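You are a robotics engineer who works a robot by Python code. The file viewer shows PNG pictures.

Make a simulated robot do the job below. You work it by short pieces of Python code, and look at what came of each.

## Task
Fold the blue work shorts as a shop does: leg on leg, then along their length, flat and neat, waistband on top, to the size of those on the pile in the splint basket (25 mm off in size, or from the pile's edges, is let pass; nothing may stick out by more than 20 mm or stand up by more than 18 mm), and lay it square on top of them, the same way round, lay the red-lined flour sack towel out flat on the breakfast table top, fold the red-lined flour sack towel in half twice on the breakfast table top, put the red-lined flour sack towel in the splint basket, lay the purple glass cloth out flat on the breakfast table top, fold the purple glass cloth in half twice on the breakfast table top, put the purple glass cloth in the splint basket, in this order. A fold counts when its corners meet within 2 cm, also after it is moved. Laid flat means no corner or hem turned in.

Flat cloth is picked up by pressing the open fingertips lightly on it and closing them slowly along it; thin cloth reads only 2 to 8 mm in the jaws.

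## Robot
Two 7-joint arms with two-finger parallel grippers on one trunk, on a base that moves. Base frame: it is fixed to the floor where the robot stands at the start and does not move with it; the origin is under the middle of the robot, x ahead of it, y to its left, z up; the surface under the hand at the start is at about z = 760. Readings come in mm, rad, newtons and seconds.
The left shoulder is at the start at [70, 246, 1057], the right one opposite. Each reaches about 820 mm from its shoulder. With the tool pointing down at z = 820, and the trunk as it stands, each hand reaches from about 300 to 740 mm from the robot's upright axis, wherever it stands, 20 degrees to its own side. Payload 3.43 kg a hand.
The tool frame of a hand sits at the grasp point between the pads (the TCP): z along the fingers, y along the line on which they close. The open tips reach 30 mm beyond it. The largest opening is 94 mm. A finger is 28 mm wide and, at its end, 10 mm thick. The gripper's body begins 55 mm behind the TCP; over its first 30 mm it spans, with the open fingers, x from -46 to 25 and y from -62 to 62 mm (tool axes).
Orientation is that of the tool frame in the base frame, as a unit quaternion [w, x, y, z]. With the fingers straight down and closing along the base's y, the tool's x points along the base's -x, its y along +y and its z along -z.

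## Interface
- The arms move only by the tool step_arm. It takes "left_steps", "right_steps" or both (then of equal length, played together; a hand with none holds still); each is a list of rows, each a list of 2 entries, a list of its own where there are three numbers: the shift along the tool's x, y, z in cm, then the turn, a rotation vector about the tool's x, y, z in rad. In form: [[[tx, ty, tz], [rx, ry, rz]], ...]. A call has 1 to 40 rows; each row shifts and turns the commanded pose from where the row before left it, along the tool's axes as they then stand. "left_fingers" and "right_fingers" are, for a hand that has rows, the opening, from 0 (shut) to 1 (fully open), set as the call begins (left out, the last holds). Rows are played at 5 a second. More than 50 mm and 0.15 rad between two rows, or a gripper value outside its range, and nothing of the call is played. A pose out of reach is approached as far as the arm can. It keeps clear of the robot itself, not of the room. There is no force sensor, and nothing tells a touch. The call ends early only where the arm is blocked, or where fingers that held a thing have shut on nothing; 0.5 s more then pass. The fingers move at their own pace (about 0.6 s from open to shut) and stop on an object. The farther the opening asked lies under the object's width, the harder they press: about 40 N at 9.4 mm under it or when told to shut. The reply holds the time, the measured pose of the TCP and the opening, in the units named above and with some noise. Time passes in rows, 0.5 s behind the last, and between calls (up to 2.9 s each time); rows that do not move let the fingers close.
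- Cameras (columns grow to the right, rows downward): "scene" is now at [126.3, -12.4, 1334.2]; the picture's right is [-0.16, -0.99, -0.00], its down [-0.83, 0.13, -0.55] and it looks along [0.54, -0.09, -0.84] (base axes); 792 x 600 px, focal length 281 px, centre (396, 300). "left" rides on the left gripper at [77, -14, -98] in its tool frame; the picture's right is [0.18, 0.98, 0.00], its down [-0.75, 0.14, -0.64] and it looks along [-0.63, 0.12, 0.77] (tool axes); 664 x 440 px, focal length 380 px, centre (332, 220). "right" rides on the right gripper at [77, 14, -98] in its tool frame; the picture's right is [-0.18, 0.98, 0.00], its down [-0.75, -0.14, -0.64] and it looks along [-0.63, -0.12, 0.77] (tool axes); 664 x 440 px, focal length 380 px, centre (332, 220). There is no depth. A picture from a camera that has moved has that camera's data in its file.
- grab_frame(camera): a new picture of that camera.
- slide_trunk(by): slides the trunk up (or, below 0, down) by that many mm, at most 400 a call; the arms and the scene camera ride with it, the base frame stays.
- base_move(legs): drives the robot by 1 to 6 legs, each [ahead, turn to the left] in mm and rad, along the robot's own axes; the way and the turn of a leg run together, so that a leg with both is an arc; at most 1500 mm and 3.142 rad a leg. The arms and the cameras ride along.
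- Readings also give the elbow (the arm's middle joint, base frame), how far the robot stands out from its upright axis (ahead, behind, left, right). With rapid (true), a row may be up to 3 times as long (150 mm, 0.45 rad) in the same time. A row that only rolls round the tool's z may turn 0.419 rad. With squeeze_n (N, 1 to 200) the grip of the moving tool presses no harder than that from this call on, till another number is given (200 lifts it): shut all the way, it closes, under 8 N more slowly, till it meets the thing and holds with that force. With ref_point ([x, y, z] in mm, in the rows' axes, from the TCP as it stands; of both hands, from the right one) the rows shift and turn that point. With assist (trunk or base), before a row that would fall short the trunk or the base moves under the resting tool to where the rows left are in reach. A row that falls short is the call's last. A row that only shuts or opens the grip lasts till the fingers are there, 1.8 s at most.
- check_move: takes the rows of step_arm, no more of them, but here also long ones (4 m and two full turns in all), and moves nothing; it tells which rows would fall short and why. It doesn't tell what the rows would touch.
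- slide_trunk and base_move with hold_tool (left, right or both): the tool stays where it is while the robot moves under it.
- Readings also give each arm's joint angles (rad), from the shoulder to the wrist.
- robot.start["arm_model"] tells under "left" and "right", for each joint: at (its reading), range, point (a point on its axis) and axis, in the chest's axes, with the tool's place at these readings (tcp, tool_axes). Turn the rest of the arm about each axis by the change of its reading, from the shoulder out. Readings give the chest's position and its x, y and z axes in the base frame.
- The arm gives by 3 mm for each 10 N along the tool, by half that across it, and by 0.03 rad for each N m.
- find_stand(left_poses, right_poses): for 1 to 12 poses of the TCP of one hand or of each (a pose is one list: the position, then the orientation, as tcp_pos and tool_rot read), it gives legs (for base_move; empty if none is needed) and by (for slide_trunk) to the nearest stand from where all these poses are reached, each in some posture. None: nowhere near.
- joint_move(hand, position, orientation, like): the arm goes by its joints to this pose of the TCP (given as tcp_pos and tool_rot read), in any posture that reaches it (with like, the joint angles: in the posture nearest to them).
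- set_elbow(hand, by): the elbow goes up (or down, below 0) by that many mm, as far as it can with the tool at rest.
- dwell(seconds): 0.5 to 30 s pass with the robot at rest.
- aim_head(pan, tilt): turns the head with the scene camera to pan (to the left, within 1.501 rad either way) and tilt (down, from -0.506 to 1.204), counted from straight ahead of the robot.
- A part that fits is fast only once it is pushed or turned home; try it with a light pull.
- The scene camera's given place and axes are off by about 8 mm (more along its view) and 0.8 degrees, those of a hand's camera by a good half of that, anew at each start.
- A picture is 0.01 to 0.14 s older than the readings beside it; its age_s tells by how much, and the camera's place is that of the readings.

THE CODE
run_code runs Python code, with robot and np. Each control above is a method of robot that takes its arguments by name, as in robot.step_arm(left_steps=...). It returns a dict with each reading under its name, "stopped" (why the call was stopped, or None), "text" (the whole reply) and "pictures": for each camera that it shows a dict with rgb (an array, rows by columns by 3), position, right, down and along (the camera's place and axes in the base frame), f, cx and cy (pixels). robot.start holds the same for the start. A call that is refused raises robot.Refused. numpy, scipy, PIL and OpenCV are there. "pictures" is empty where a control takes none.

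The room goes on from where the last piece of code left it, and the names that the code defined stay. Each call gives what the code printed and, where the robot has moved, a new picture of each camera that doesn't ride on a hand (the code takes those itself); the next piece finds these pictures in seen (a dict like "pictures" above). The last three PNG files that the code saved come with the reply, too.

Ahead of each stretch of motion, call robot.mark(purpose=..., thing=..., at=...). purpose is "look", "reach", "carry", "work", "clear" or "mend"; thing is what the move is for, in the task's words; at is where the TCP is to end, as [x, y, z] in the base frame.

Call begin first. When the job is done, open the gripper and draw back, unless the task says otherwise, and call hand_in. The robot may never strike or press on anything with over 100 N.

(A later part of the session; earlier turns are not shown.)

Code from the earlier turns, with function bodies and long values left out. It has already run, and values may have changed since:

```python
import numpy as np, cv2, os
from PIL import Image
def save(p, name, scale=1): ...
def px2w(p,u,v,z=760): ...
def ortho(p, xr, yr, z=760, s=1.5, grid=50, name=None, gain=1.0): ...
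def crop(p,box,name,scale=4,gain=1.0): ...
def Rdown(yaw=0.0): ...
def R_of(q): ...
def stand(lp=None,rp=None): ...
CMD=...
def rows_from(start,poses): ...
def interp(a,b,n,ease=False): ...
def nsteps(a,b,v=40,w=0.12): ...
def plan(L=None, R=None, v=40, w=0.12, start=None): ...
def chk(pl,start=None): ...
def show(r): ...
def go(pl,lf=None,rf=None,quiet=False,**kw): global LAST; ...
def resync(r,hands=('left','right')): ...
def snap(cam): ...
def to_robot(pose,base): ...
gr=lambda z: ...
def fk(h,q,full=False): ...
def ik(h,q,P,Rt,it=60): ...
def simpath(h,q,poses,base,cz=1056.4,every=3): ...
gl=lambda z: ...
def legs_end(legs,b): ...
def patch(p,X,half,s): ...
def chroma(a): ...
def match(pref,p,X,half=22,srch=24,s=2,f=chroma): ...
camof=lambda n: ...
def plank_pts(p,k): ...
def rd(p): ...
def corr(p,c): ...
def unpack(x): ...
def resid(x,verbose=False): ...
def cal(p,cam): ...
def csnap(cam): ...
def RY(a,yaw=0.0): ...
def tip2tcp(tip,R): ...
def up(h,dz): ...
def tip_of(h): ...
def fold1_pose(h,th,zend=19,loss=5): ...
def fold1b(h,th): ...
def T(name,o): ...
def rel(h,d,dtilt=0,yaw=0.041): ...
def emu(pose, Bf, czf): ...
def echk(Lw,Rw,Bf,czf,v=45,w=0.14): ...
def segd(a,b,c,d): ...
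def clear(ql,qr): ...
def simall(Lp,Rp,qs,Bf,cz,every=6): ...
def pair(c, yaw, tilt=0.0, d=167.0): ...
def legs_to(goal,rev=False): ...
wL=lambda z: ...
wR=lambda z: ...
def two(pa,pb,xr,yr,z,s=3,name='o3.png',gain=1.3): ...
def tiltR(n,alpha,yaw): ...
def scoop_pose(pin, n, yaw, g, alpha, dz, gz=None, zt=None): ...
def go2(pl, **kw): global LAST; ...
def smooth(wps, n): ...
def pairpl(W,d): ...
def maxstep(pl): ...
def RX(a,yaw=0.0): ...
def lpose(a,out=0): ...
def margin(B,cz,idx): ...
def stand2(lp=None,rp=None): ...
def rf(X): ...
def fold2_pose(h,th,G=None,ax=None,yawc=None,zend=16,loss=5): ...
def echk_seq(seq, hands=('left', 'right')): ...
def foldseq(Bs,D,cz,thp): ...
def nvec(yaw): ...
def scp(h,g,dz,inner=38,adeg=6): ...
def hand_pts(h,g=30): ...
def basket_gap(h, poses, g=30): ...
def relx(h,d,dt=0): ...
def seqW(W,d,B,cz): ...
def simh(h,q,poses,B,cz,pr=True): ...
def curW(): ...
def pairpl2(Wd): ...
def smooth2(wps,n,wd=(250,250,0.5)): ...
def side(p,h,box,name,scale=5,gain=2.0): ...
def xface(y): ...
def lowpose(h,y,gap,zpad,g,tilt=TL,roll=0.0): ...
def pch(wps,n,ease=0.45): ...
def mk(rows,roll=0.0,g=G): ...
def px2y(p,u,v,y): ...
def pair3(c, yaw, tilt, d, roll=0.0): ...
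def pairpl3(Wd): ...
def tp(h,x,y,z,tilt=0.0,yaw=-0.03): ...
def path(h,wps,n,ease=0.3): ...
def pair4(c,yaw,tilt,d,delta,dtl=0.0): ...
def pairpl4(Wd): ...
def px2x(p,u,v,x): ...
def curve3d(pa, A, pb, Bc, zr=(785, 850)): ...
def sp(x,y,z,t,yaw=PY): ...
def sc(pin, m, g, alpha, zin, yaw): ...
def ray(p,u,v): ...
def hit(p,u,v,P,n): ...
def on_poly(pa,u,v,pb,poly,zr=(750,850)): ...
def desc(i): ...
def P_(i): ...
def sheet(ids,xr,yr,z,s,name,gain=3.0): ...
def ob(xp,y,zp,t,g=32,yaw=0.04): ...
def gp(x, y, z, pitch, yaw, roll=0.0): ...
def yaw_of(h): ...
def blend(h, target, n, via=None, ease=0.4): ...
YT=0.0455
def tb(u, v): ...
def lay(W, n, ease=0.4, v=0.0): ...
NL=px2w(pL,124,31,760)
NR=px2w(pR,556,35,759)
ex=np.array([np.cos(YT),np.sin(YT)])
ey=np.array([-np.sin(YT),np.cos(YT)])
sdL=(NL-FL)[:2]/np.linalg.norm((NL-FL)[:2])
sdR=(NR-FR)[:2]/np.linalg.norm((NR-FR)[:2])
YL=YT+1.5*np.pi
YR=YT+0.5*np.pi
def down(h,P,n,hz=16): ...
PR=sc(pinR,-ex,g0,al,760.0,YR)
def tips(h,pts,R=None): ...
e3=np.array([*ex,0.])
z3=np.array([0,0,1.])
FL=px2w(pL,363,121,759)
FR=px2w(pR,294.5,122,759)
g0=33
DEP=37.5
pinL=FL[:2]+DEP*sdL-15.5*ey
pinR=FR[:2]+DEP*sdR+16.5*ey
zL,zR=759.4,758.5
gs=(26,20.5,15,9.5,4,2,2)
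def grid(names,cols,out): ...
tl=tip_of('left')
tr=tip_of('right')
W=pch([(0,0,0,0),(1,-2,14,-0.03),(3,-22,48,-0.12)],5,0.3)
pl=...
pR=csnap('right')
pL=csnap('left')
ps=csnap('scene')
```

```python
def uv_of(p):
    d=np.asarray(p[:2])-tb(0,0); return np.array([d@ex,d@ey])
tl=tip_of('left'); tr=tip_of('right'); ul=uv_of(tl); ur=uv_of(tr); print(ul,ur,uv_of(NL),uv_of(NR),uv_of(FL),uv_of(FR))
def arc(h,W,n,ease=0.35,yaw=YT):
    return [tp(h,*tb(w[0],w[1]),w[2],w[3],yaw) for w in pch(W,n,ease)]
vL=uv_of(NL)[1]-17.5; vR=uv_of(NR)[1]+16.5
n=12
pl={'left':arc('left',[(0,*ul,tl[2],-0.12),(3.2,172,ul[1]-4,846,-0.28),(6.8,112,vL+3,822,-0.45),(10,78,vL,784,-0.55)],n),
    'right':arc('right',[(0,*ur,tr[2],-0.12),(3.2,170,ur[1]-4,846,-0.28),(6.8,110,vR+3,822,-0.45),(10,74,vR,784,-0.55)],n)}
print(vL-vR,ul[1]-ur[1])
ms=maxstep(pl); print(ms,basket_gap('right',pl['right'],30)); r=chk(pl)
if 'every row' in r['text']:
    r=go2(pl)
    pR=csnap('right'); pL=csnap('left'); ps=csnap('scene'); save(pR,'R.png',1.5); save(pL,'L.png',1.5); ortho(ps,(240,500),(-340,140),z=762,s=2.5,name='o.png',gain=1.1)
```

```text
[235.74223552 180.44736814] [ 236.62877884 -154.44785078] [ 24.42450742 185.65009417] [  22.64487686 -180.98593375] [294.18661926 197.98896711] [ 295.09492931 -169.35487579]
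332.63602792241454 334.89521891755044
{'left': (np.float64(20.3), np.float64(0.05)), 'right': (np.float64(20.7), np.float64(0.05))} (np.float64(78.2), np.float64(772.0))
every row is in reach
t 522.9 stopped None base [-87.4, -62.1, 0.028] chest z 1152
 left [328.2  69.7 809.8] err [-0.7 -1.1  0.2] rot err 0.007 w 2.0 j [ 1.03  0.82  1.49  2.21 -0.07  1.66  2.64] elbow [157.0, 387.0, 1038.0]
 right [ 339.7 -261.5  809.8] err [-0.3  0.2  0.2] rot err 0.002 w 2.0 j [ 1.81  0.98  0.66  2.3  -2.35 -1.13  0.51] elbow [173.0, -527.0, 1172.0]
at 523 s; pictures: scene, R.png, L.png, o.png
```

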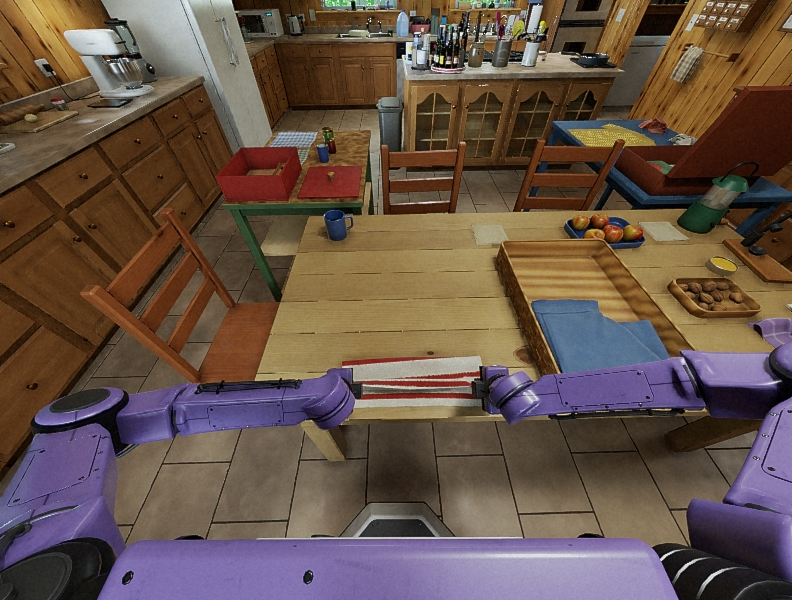

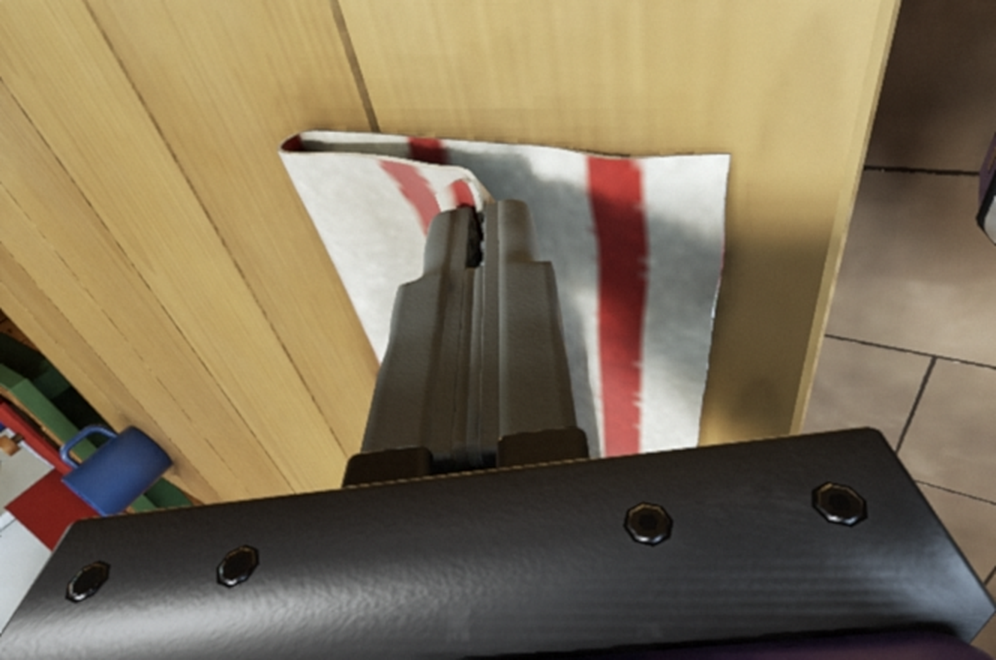

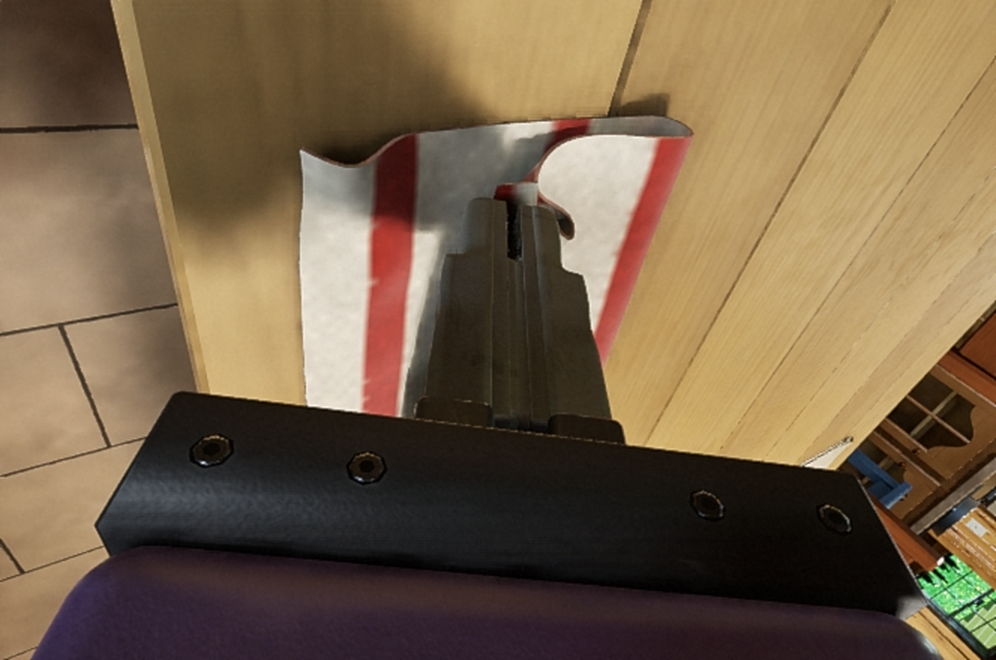

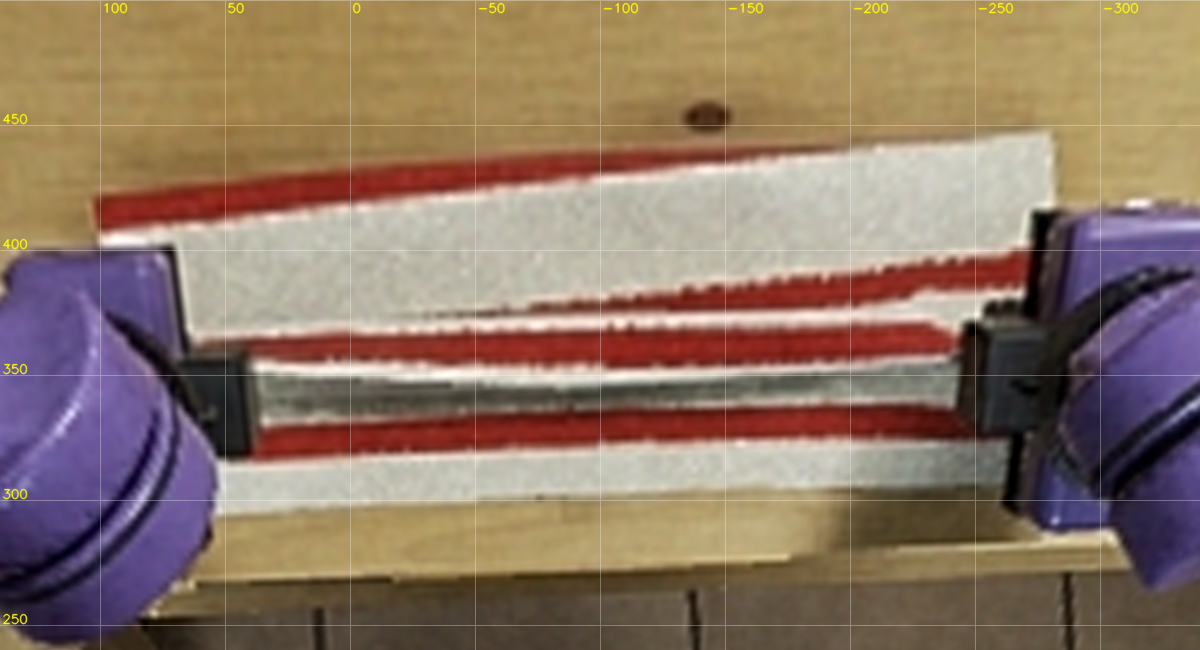

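```python
NL=px2w(pL,200.5,99,759); NR=px2w(pR,486.5,103,759)
print('NL',uv_of(NL),'NR',uv_of(NR))
def on_v(p,u,v,vv):
    return hit(p,u,v,np.array([*tb(0,vv),0.]),np.array([*ey,0.]))
for nm,uv in {'apex':(462,88),'bottom s2 near':(369,80),'bottom s2 far':(393,78.5),'top s3 far side':(438,91),'top s3 near side':(458,91)}.items():
    print('L',nm,[ (np.round(uv_of(X),1).tolist(),round(X[2],1)) for X in [px2w(pL,*uv,759),px2w(pL,*uv,768)]])
for nm,uv in {'apex':(186,98),'bottom s2 near':(292,92),'bottom s2 far':(272,91),'top s4 a':(253,106),'top s4 b':(275,110),'s3':(201,90)}.items():
    print('R',nm,[ (np.round(uv_of(X),1).tolist(),round(X[2],1)) for X in [px2w(pR,*uv,759),px2w(pR,*uv,768)]])
crop(pL,(310,60,480,180),'L.png',6,1.1); crop(pR,(170,60,340,180),'R.png',6,1.1)
```

```text
NL [ 31.14499408 187.65483194] NR [  24.0037115  -182.98183672]
L apex [([169.8, 186.1], np.float64(759.0)), ([157.6, 190.5], np.float64(768.0))]
L bottom s2 near [([104.7, 192.4], np.float64(759.0)), ([97.1, 196.3], np.float64(768.0))]
L bottom s2 far [([118.5, 192.7], np.float64(759.0)), ([109.9, 196.6], np.float64(768.0))]
L top s3 far side [([151.8, 185.3], np.float64(759.0)), ([140.9, 189.7], np.float64(768.0))]
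L top s3 near side [([167.5, 184.6], np.float64(759.0)), ([155.5, 189.1], np.float64(768.0))]
R apex [([177.9, -176.3], np.float64(759.0)), ([164.3, -181.1], np.float64(768.0))]
R bottom s2 near [([103.4, -183.0], np.float64(759.0)), ([95.3, -187.3], np.float64(768.0))]
R bottom s2 far [([114.6, -182.9], np.float64(759.0)), ([105.8, -187.2], np.float64(768.0))]
R top s4 a [([129.5, -175.0], np.float64(759.0)), ([119.5, -179.8], np.float64(768.0))]
R top s4 b [([116.2, -173.9], np.float64(759.0)), ([107.2, -178.9], np.float64(768.0))]
R s3 [([162.7, -181.3], np.float64(759.0)), ([150.3, -185.8], np.float64(768.0))]
at 523 s; pictures: L.png, R.png
```

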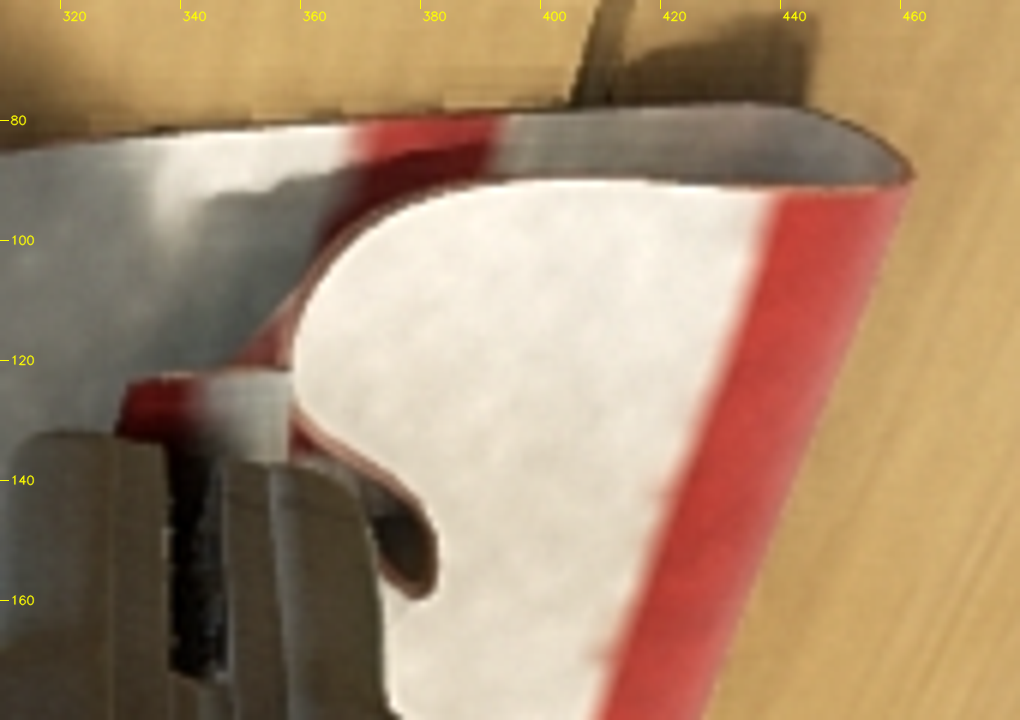

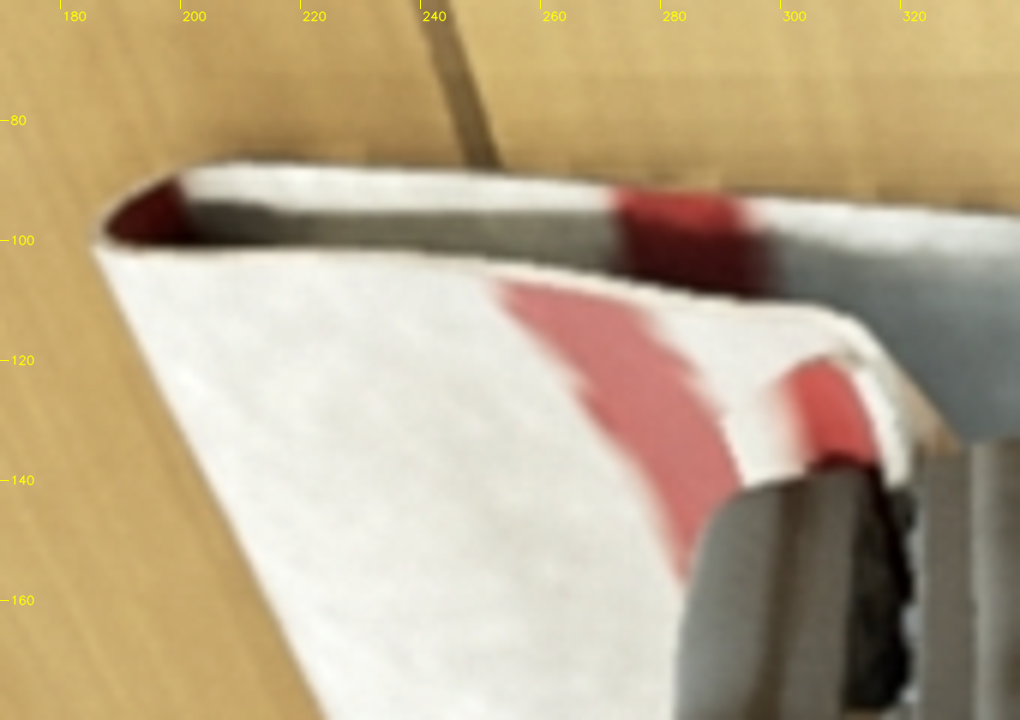

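```python
n=5
pl={'left':arc('left',[(0,78,vL,784,-0.55),(0.5,86,vL,790,-0.55),(1,93,vL,785,-0.55)],n),'right':arc('right',[(0,74,vR,784,-0.55),(1,62,vR,779,-0.58)],n)}
r=go2(pl)
pR=csnap('right'); pL=csnap('left'); ps=csnap('scene'); crop(pL,(180,50,480,200),'L.png',4,1.1); crop(pR,(150,50,500,200),'R.png',4,1.1); ortho(ps,(240,500),(-340,140),z=768,s=2.5,name='o.png',gain=1.1)
```

```text
t 524.4 stopped None base [-87.4, -62.1, 0.028] chest z 1152
 left [343.3  70.8 811.1] err [-0.5 -0.7  0.5] rot err 0.007 w 2.0 j [ 1.04  0.81  1.51  2.17 -0.03  1.64  2.62] elbow [160.0, 385.0, 1039.0]
 right [ 327.  -262.   803.8] err [-0.2  0.2 -0.3] rot err 0.003 w 2.0 j [ 1.78  0.99  0.65  2.33 -2.45 -1.17  0.57] elbow [170.0, -530.0, 1164.0]
at 527 s; pictures: scene, L.png, R.png, o.png
```

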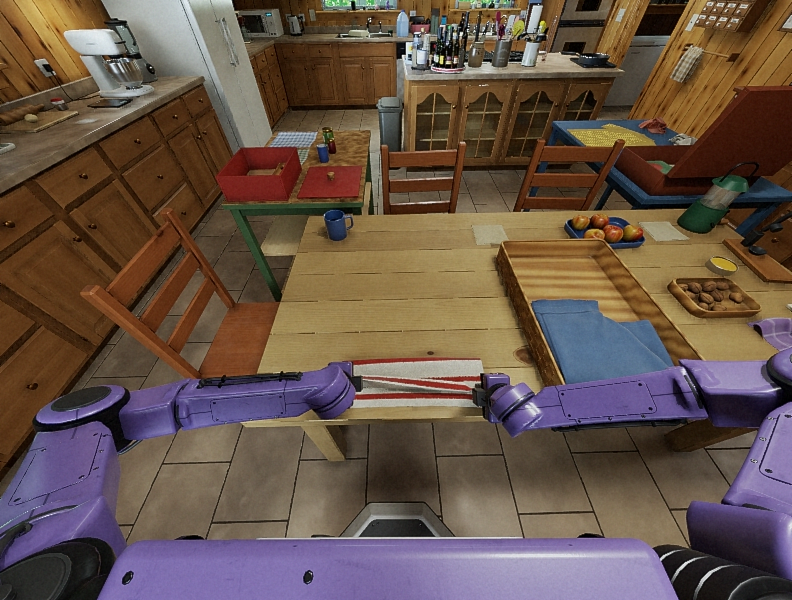

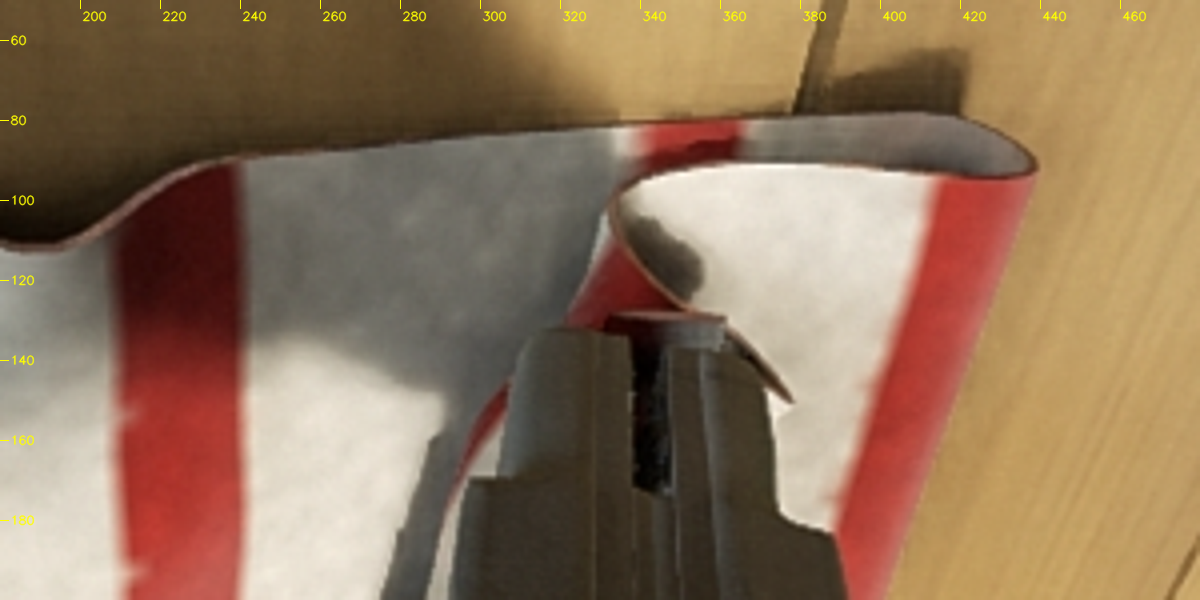

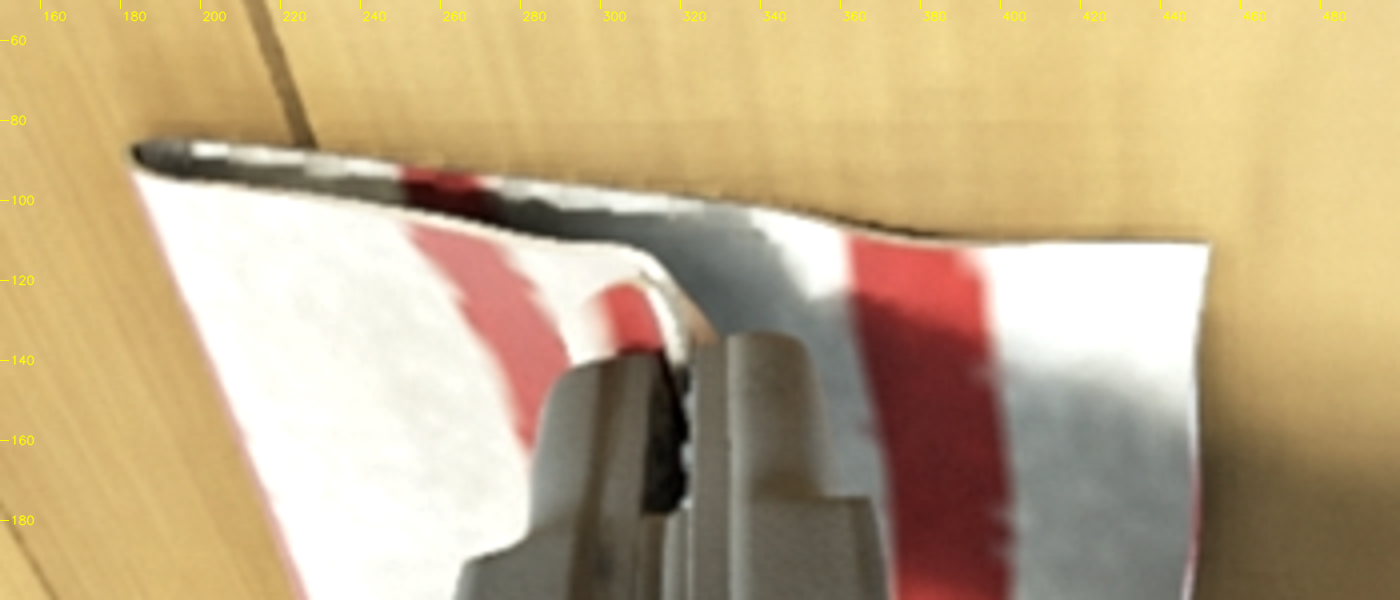

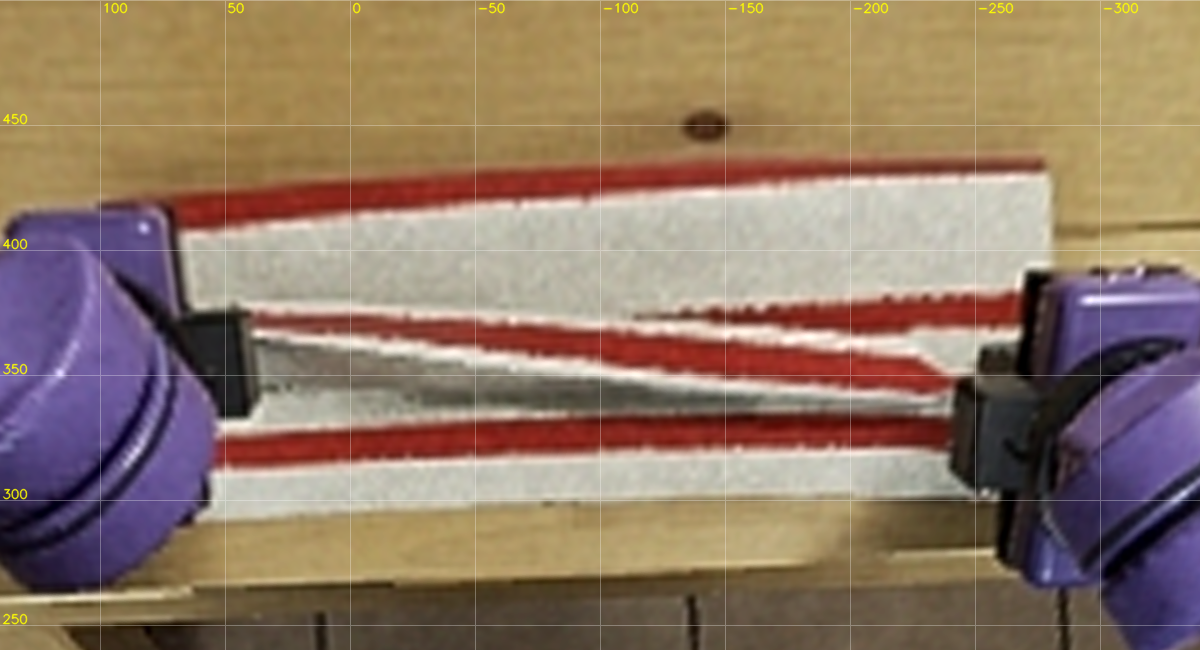

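```python
n=16
pl={'left':arc('left',[(0,93,vL,785,-0.55),(2,118,vL+1,828,-0.45),(4,160,vL,850,-0.3),(6,150,vL,818,-0.35),(8,120,vL+1,795,-0.48),(10,92,vL,784,-0.55)],n,0.2),
    'right':arc('right',[(0,62,vR,779,-0.58),(2,78,vR+2,806,-0.52),(4,108,vR+4,828,-0.45),(6,100,vR+3,812,-0.47),(8,80,vR+1,792,-0.54),(10,63,vR,779,-0.58)],n,0.2)}
print([round(float(np.linalg.norm((l[0]+l[1].apply([0,0,30]))-(r_[0]+r_[1].apply([0,0,30]))))) for l,r_ in zip(pl['left'],pl['right'])])
robot.mark(purpose='mend',thing='red-lined flour sack towel',at=[343,71,810])
r=go2(pl)
pR=csnap('right'); pL=csnap('left'); ps=csnap('scene'); crop(pL,(160,50,480,200),'L.png',4,1.1); crop(pR,(150,50,500,200),'R.png',4,1.1); ortho(ps,(240,500),(-340,140),z=768,s=2.5,name='o.png',gain=1.1)
```

```text
[334, 335, 335, 335, 334, 334, 333, 333, 333, 334, 334, 335, 335, 335, 334, 334]
t 530.7 stopped None base [-87.4, -62.1, 0.028] chest z 1152
 left [342.4  71.  810.2] err [-0.4 -0.4  0.6] rot err 0.003 w 2.0 j [ 1.03  0.81  1.52  2.17 -0.05  1.64  2.61] elbow [159.0, 385.0, 1037.1]
 right [ 328.  -262.2  803.8] err [-0.2 -0.  -0.3] rot err 0.004 w 2.0 j [ 1.77  1.    0.65  2.33 -2.44 -1.16  0.56] elbow [169.0, -531.0, 1164.0]
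at 531 s; pictures: scene, L.png, R.png, o.png
```

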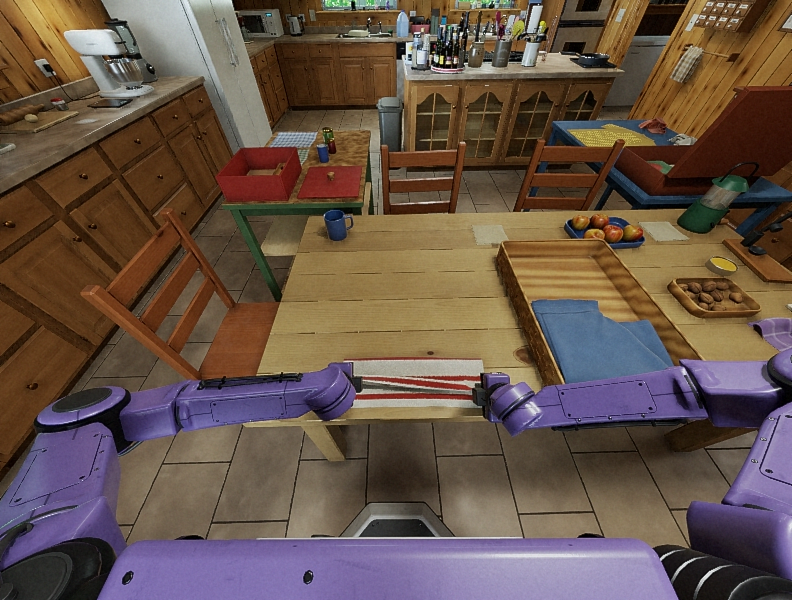

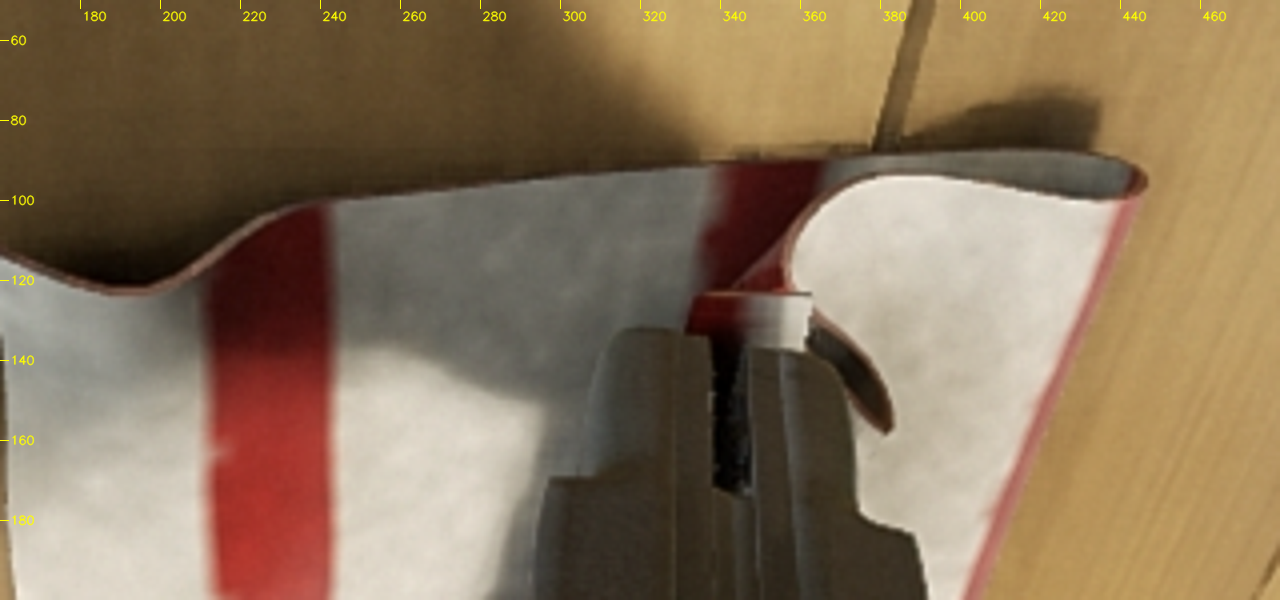

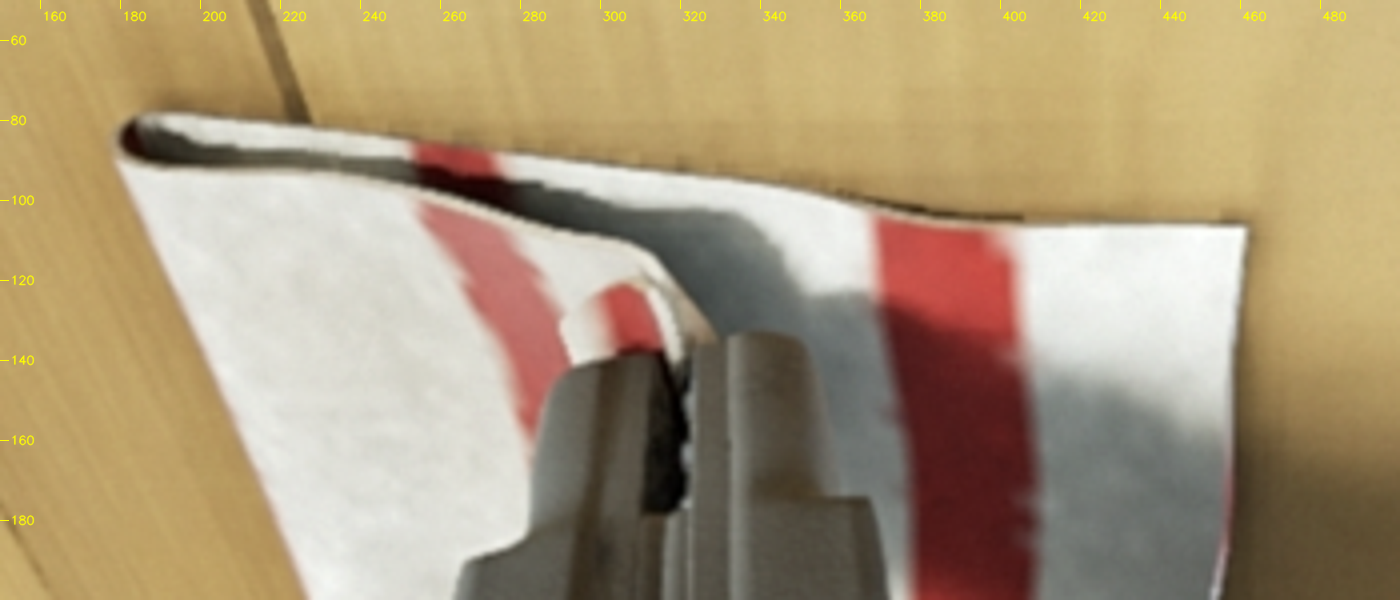

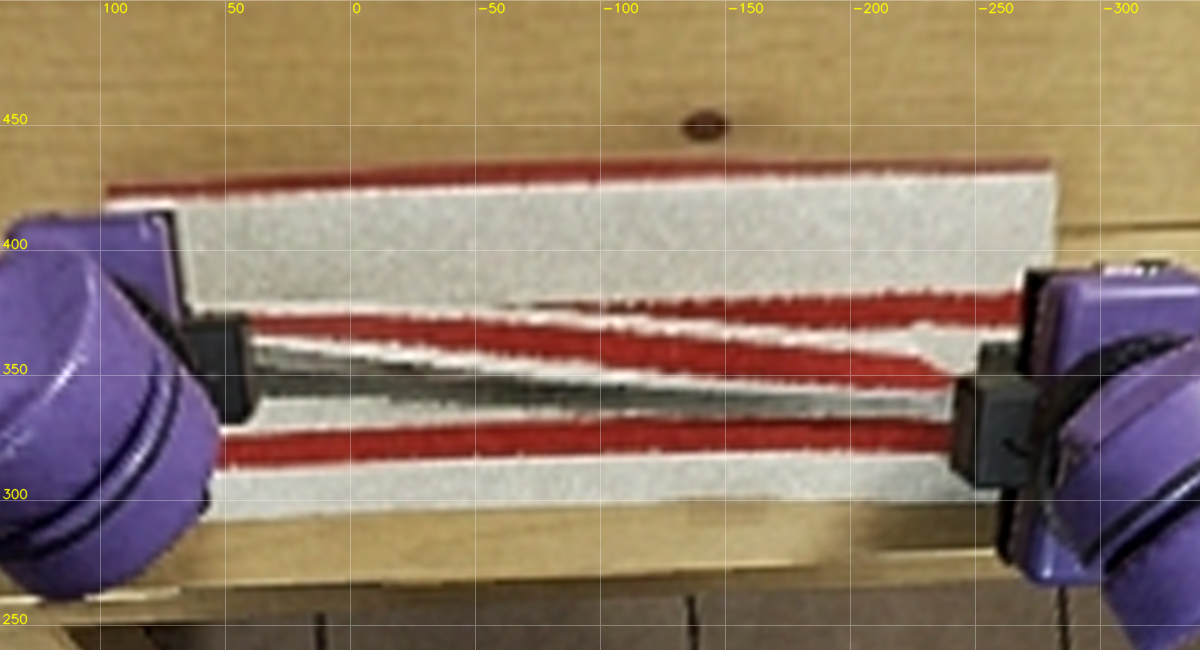

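```python
n=12
pl={'left':arc('left',[(0,92,vL,784,-0.55),(1.3,90,vL,785,-0.55),(3.8,62,vL,793,-0.55),(6.3,36,vL+2,808,-0.5),(10,45,vL+22,852,-0.22)],n,0.1),
    'right':arc('right',[(0,63,vR,779,-0.58),(1.3,62,vR,780,-0.58),(3.8,44,vR,790,-0.55),(6.3,28,vR,810,-0.45),(10,62,vR+8,856,-0.15)],n,0.1)}
ms=maxstep(pl); print(ms); r=chk(pl)
if 'every row' in r['text'] and max(ms['right'][1],ms['left'][1])<0.149:
    robot.mark(purpose='clear',thing='red-lined flour sack towel',at=[340,-255,885])
    r=go2(pl,lf=26/94,rf=26/94,squeeze_n=200)
    pR=csnap('right'); pL=csnap('left'); ps=csnap('scene'); save(pR,'R.png',1.5); save(pL,'L.png',1.5); ortho(ps,(240,500),(-340,140),z=762,s=2.5,name='o.png',gain=1.1)
```

```text
{'left': (np.float64(15.0), np.float64(0.08)), 'right': (np.float64(19.1), np.float64(0.078))}
every row is in reach
t 533.9 stopped None base [-87.4, -62.1, 0.028] chest z 1153
 left [303.9  91.1 881.8] err [-0.1 -0.6  0.5] rot err 0.005 w 25.8 j [1.17 0.92 1.68 2.28 0.45 1.84 2.37] elbow [154.0, 408.0, 1078.0]
 right [ 338.8 -253.5  886. ] err [-0.   0.2  0.3] rot err 0.006 w 26.2 j [ 2.11  0.92  0.74  2.22 -1.36 -1.2  -0.04] elbow [171.0, -516.0, 1232.0]
at 534 s; pictures: scene, R.png, L.png, o.png
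```

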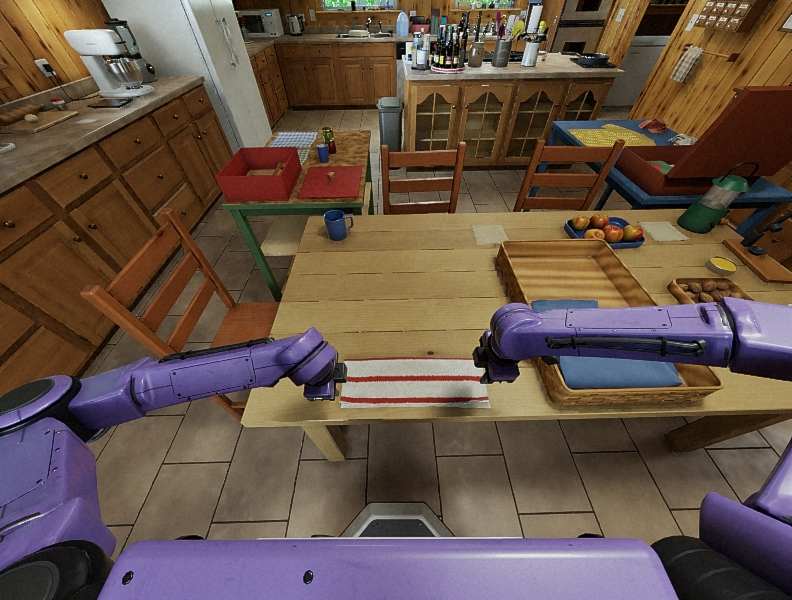

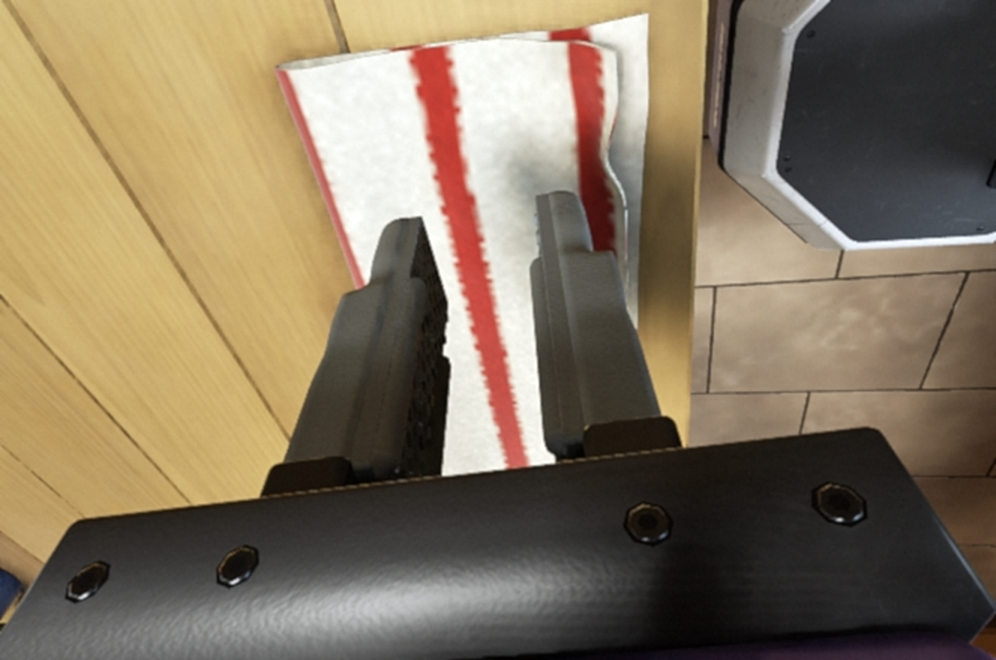

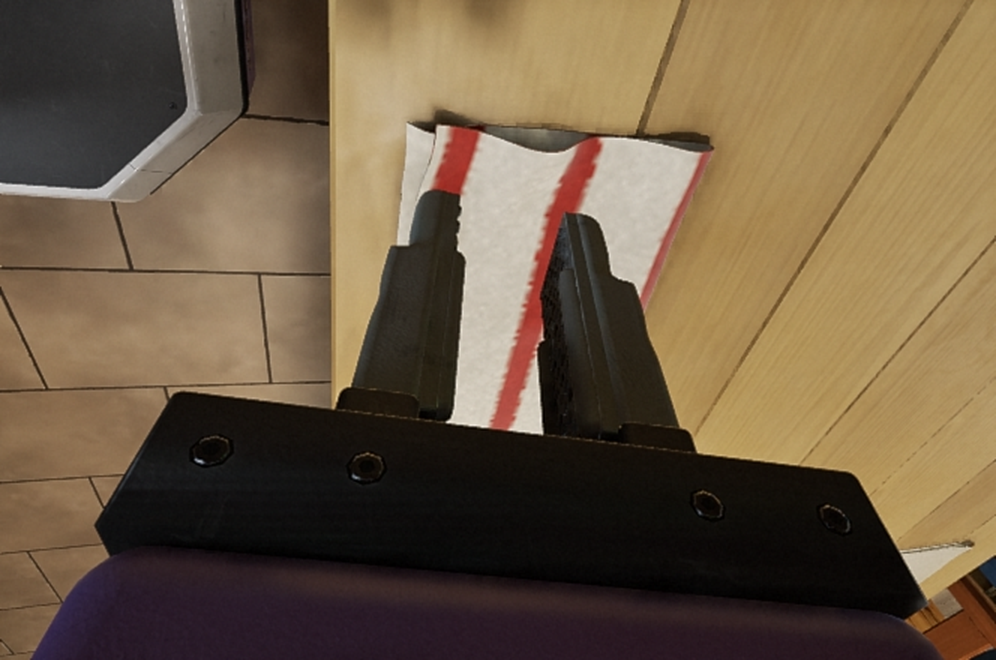

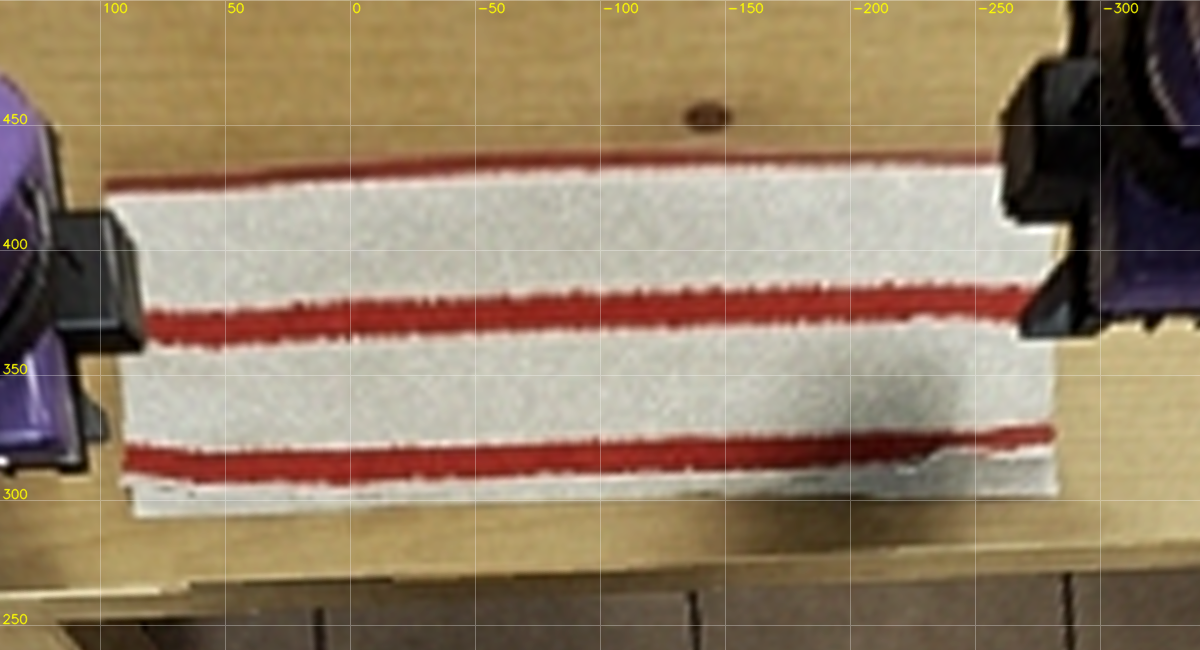

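```python
fr=[np.asarray(csnap('scene')['rgb']).astype(float) for _ in range(4)]
pa=dict(ps); pa['rgb']=np.mean(fr,0)
crop(pa,(460,385,500,415),'S1.png',14,1.2); crop(pa,(330,385,370,415),'S2.png',14,1.2)
crop(pR,(360,0,440,60),'R.png',7,0.9); crop(pL,(255,60,335,120),'L.png',7,1.1)
grid(['S2.png','S1.png','L.png','R.png'],2,'G.png')
crop(pR,(340,0,460,200),'R.png',5,0.9)
```

```text
at 534 s; pictures: G.png, R.png
```

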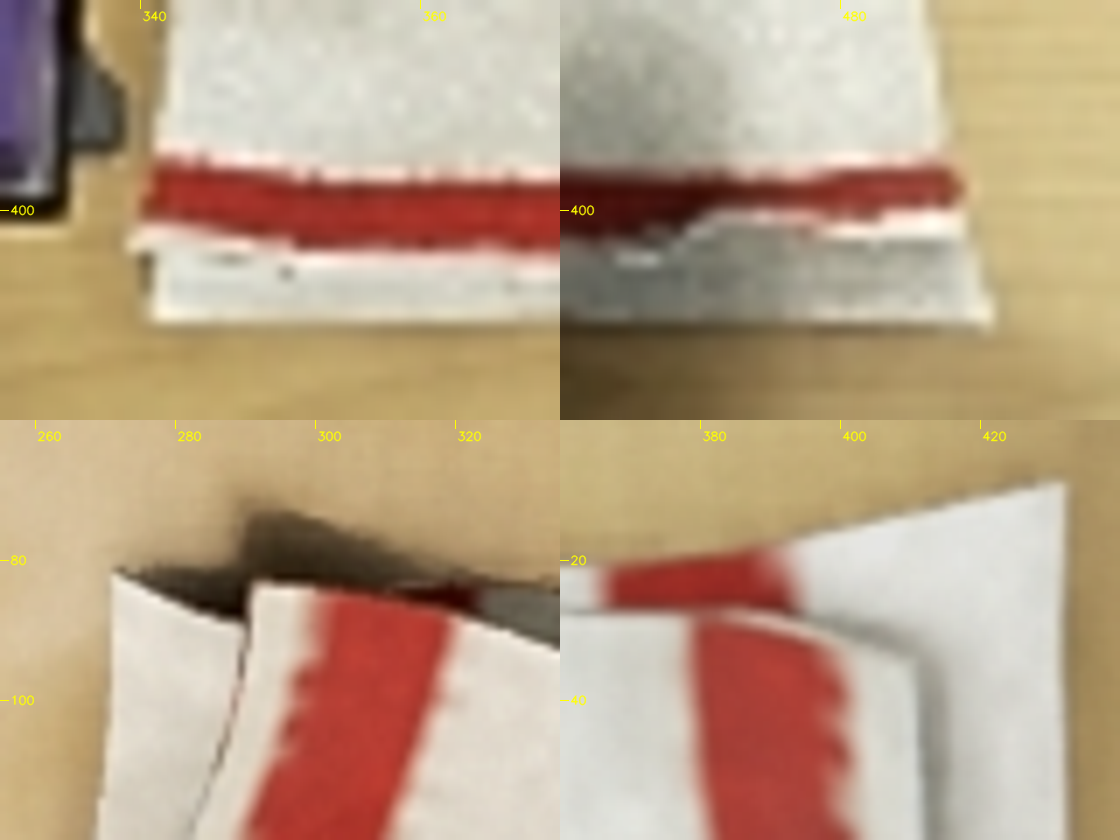

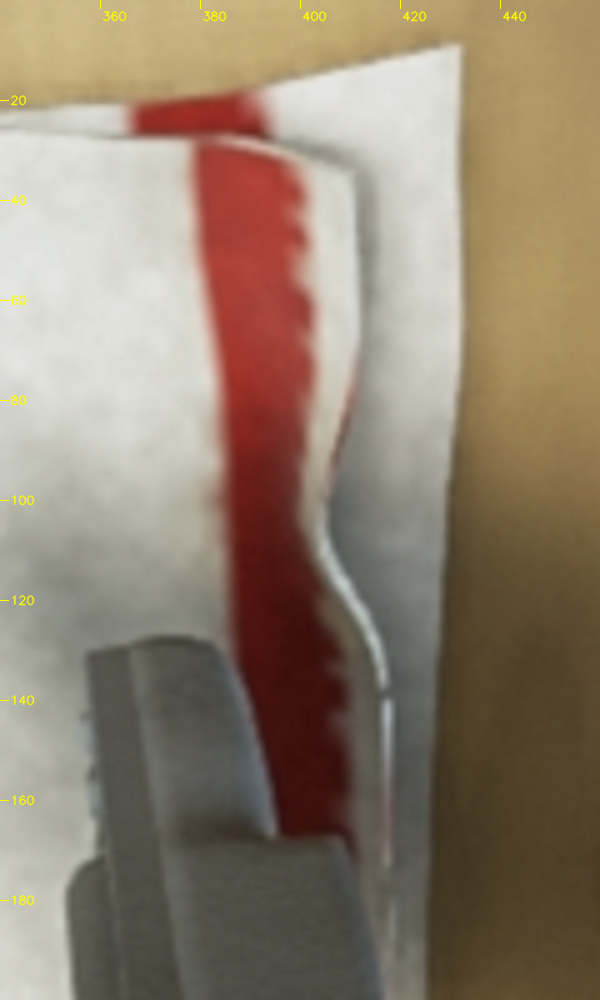

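```python
a=T('L top',[(pL,291,83),(pa,339.2,402.7)]); b_=T('L bot',[(pL,271,81.5),(pa,340.8,408)])
c_=T('R top',[(pR,411,34),(pa,488.7,401.8)]); d_=T('R bot',[(pR,432.3,8.7),(pa,491,408.5)])
print(np.round(a-b_,1),np.linalg.norm(a-b_),np.round(c_-d_,1),np.linalg.norm(c_-d_))
T('R curl',[(pR,404.5,107),(pa,471.5,400.8)])
for X in (a,b_,c_,d_): print(np.round(uv_of(X),1))
print(np.round(uv_of(px2w(pL,475,99,764)),1),np.round(uv_of(px2w(pR,184,45,764)),1))
```

```text
L top [303.6  90.9 767.8] [0.2 0.2]
L bot [293.8  86.7 759.2] [0.2 0.2]
R top [ 311.9 -276.5  775.3] [0.4 0.4]
R bot [ 301.3 -283.4  760.8] [0.1 0.1]
[9.9 4.2 8.6] 13.711215461550982 [10.6  6.9 14.4] 19.16328992722998
R curl [ 315.7 -236.7  768.7] [0.6 0.6]
[ 38.  189.4]
[ 28.  185.6]
[  29.6 -178.1]
[  18.7 -184.5]
[161.3 189.6] [ 154.  -187.4]
at 534 s; pictures: none, as the robot has not moved
```

```python
def rp(u,v,z,roll=0.0,yaw=0.0,pitch=0.0):
    # right hand, closing along the table's edge; roll>0: tool points to +v
    return tip2tcp((*tb(u,v),z),RX(roll,YT)*RY(-pitch,YT)*Rdown(YT+yaw))
print(np.round(rp(0,0,0,0.3)[1].apply([0,0,1]),2))
t0=uv_of(tip_of('right')); n=16
Rp=[rp(*w) for w in pch([(0,*t0,856,0,np.pi/2,0.15),(7,60,-160,800,0,0.25,0.03),(9,50,-160,776,0,0,0),(10.8,38,-160,765,0,0,0),(12,33,-160,761,0,0,0)],n,0.15)]
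Lp=blend('left',tp('left',275,205,872,0,YT),n)
pl={'left':Lp,'right':Rp}
ms=maxstep(pl); print(ms); r=chk(pl)
if 'every row' in r['text'] and max(ms['right'][1],ms['left'][1])<0.149:
    robot.mark(purpose='work',thing='red-lined flour sack towel',at=[*map(float,np.round(Rp[-1][0]))])
    r=go2(pl)
    pR=csnap('right'); save(pR,'R.png',1.5)
```

```text
[-0.01  0.3  -0.96]
{'left': (np.float64(9.1), np.float64(0.017)), 'right': (np.float64(11.3), np.float64(0.154))}
every row is in reach
at 534 s; pictures: scene
```

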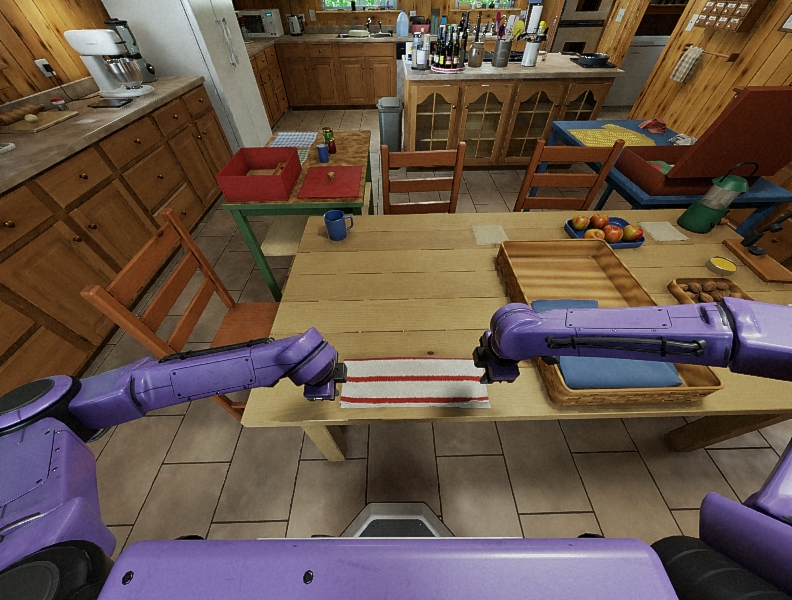

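```python
def run(fn,n,mark=None,**kw):
    while True:
        pl=fn(n); ms=maxstep(pl)
        if all(v[0]<49 and v[1]<0.147 for v in ms.values()) or n>=40: break
        n+=1
    r=robot.check_move(**{h+'_steps':rows_from(CMD[h],pl[h]) for h in pl})
    if 'every row' not in r['text']:
        print('NOT RUN:',r['text']); return None
    print(n,'rows',{k:(float(v[0]),float(v[1])) for k,v in ms.items()})
    if mark:
        h=mark[2] if len(mark)>2 else list(pl)[-1]
        robot.mark(purpose=mark[0],thing=mark[1],at=[*map(float,np.round(pl[h][-1][0]))])
    return go2(pl,**kw)
RT='red-lined flour sack towel'
r=run(lambda n:{'left':blend('left',tp('left',275,205,872,0,YT),n),'right':[rp(*w) for w in pch([(0,*t0,856,0,np.pi/2,0.15),(7,60,-160,800,0,0.25,0.03),(9,50,-160,776,0,0,0),(10.8,38,-160,765,0,0,0),(12,33,-160,761,0,0,0)],n,0.15)]},17,('work',RT))
pR=csnap('right'); save(pR,'R.png',1.5)
```

```text
17 rows {'left': (8.6, 0.016), 'right': (10.4, 0.145)}
t 538.1 stopped None base [-87.4, -62.1, 0.028] chest z 1152
 left [274.7 204.4 902. ] err [-0.3 -0.6  0. ] rot err 0.004 w 25.8 j [1.18 1.31 1.77 2.33 0.81 1.82 2.02] elbow [64.0, 465.0, 1119.0]
 right [ 315.  -257.3  792.4] err [0.5 1.  1.4] rot err 0.004 w 26.2 j [ 1.95  0.74  0.6   2.08 -1.41 -0.96  1.46] elbow [212.0, -480.0, 1212.0]
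at 538 s; pictures: scene, R.png
```

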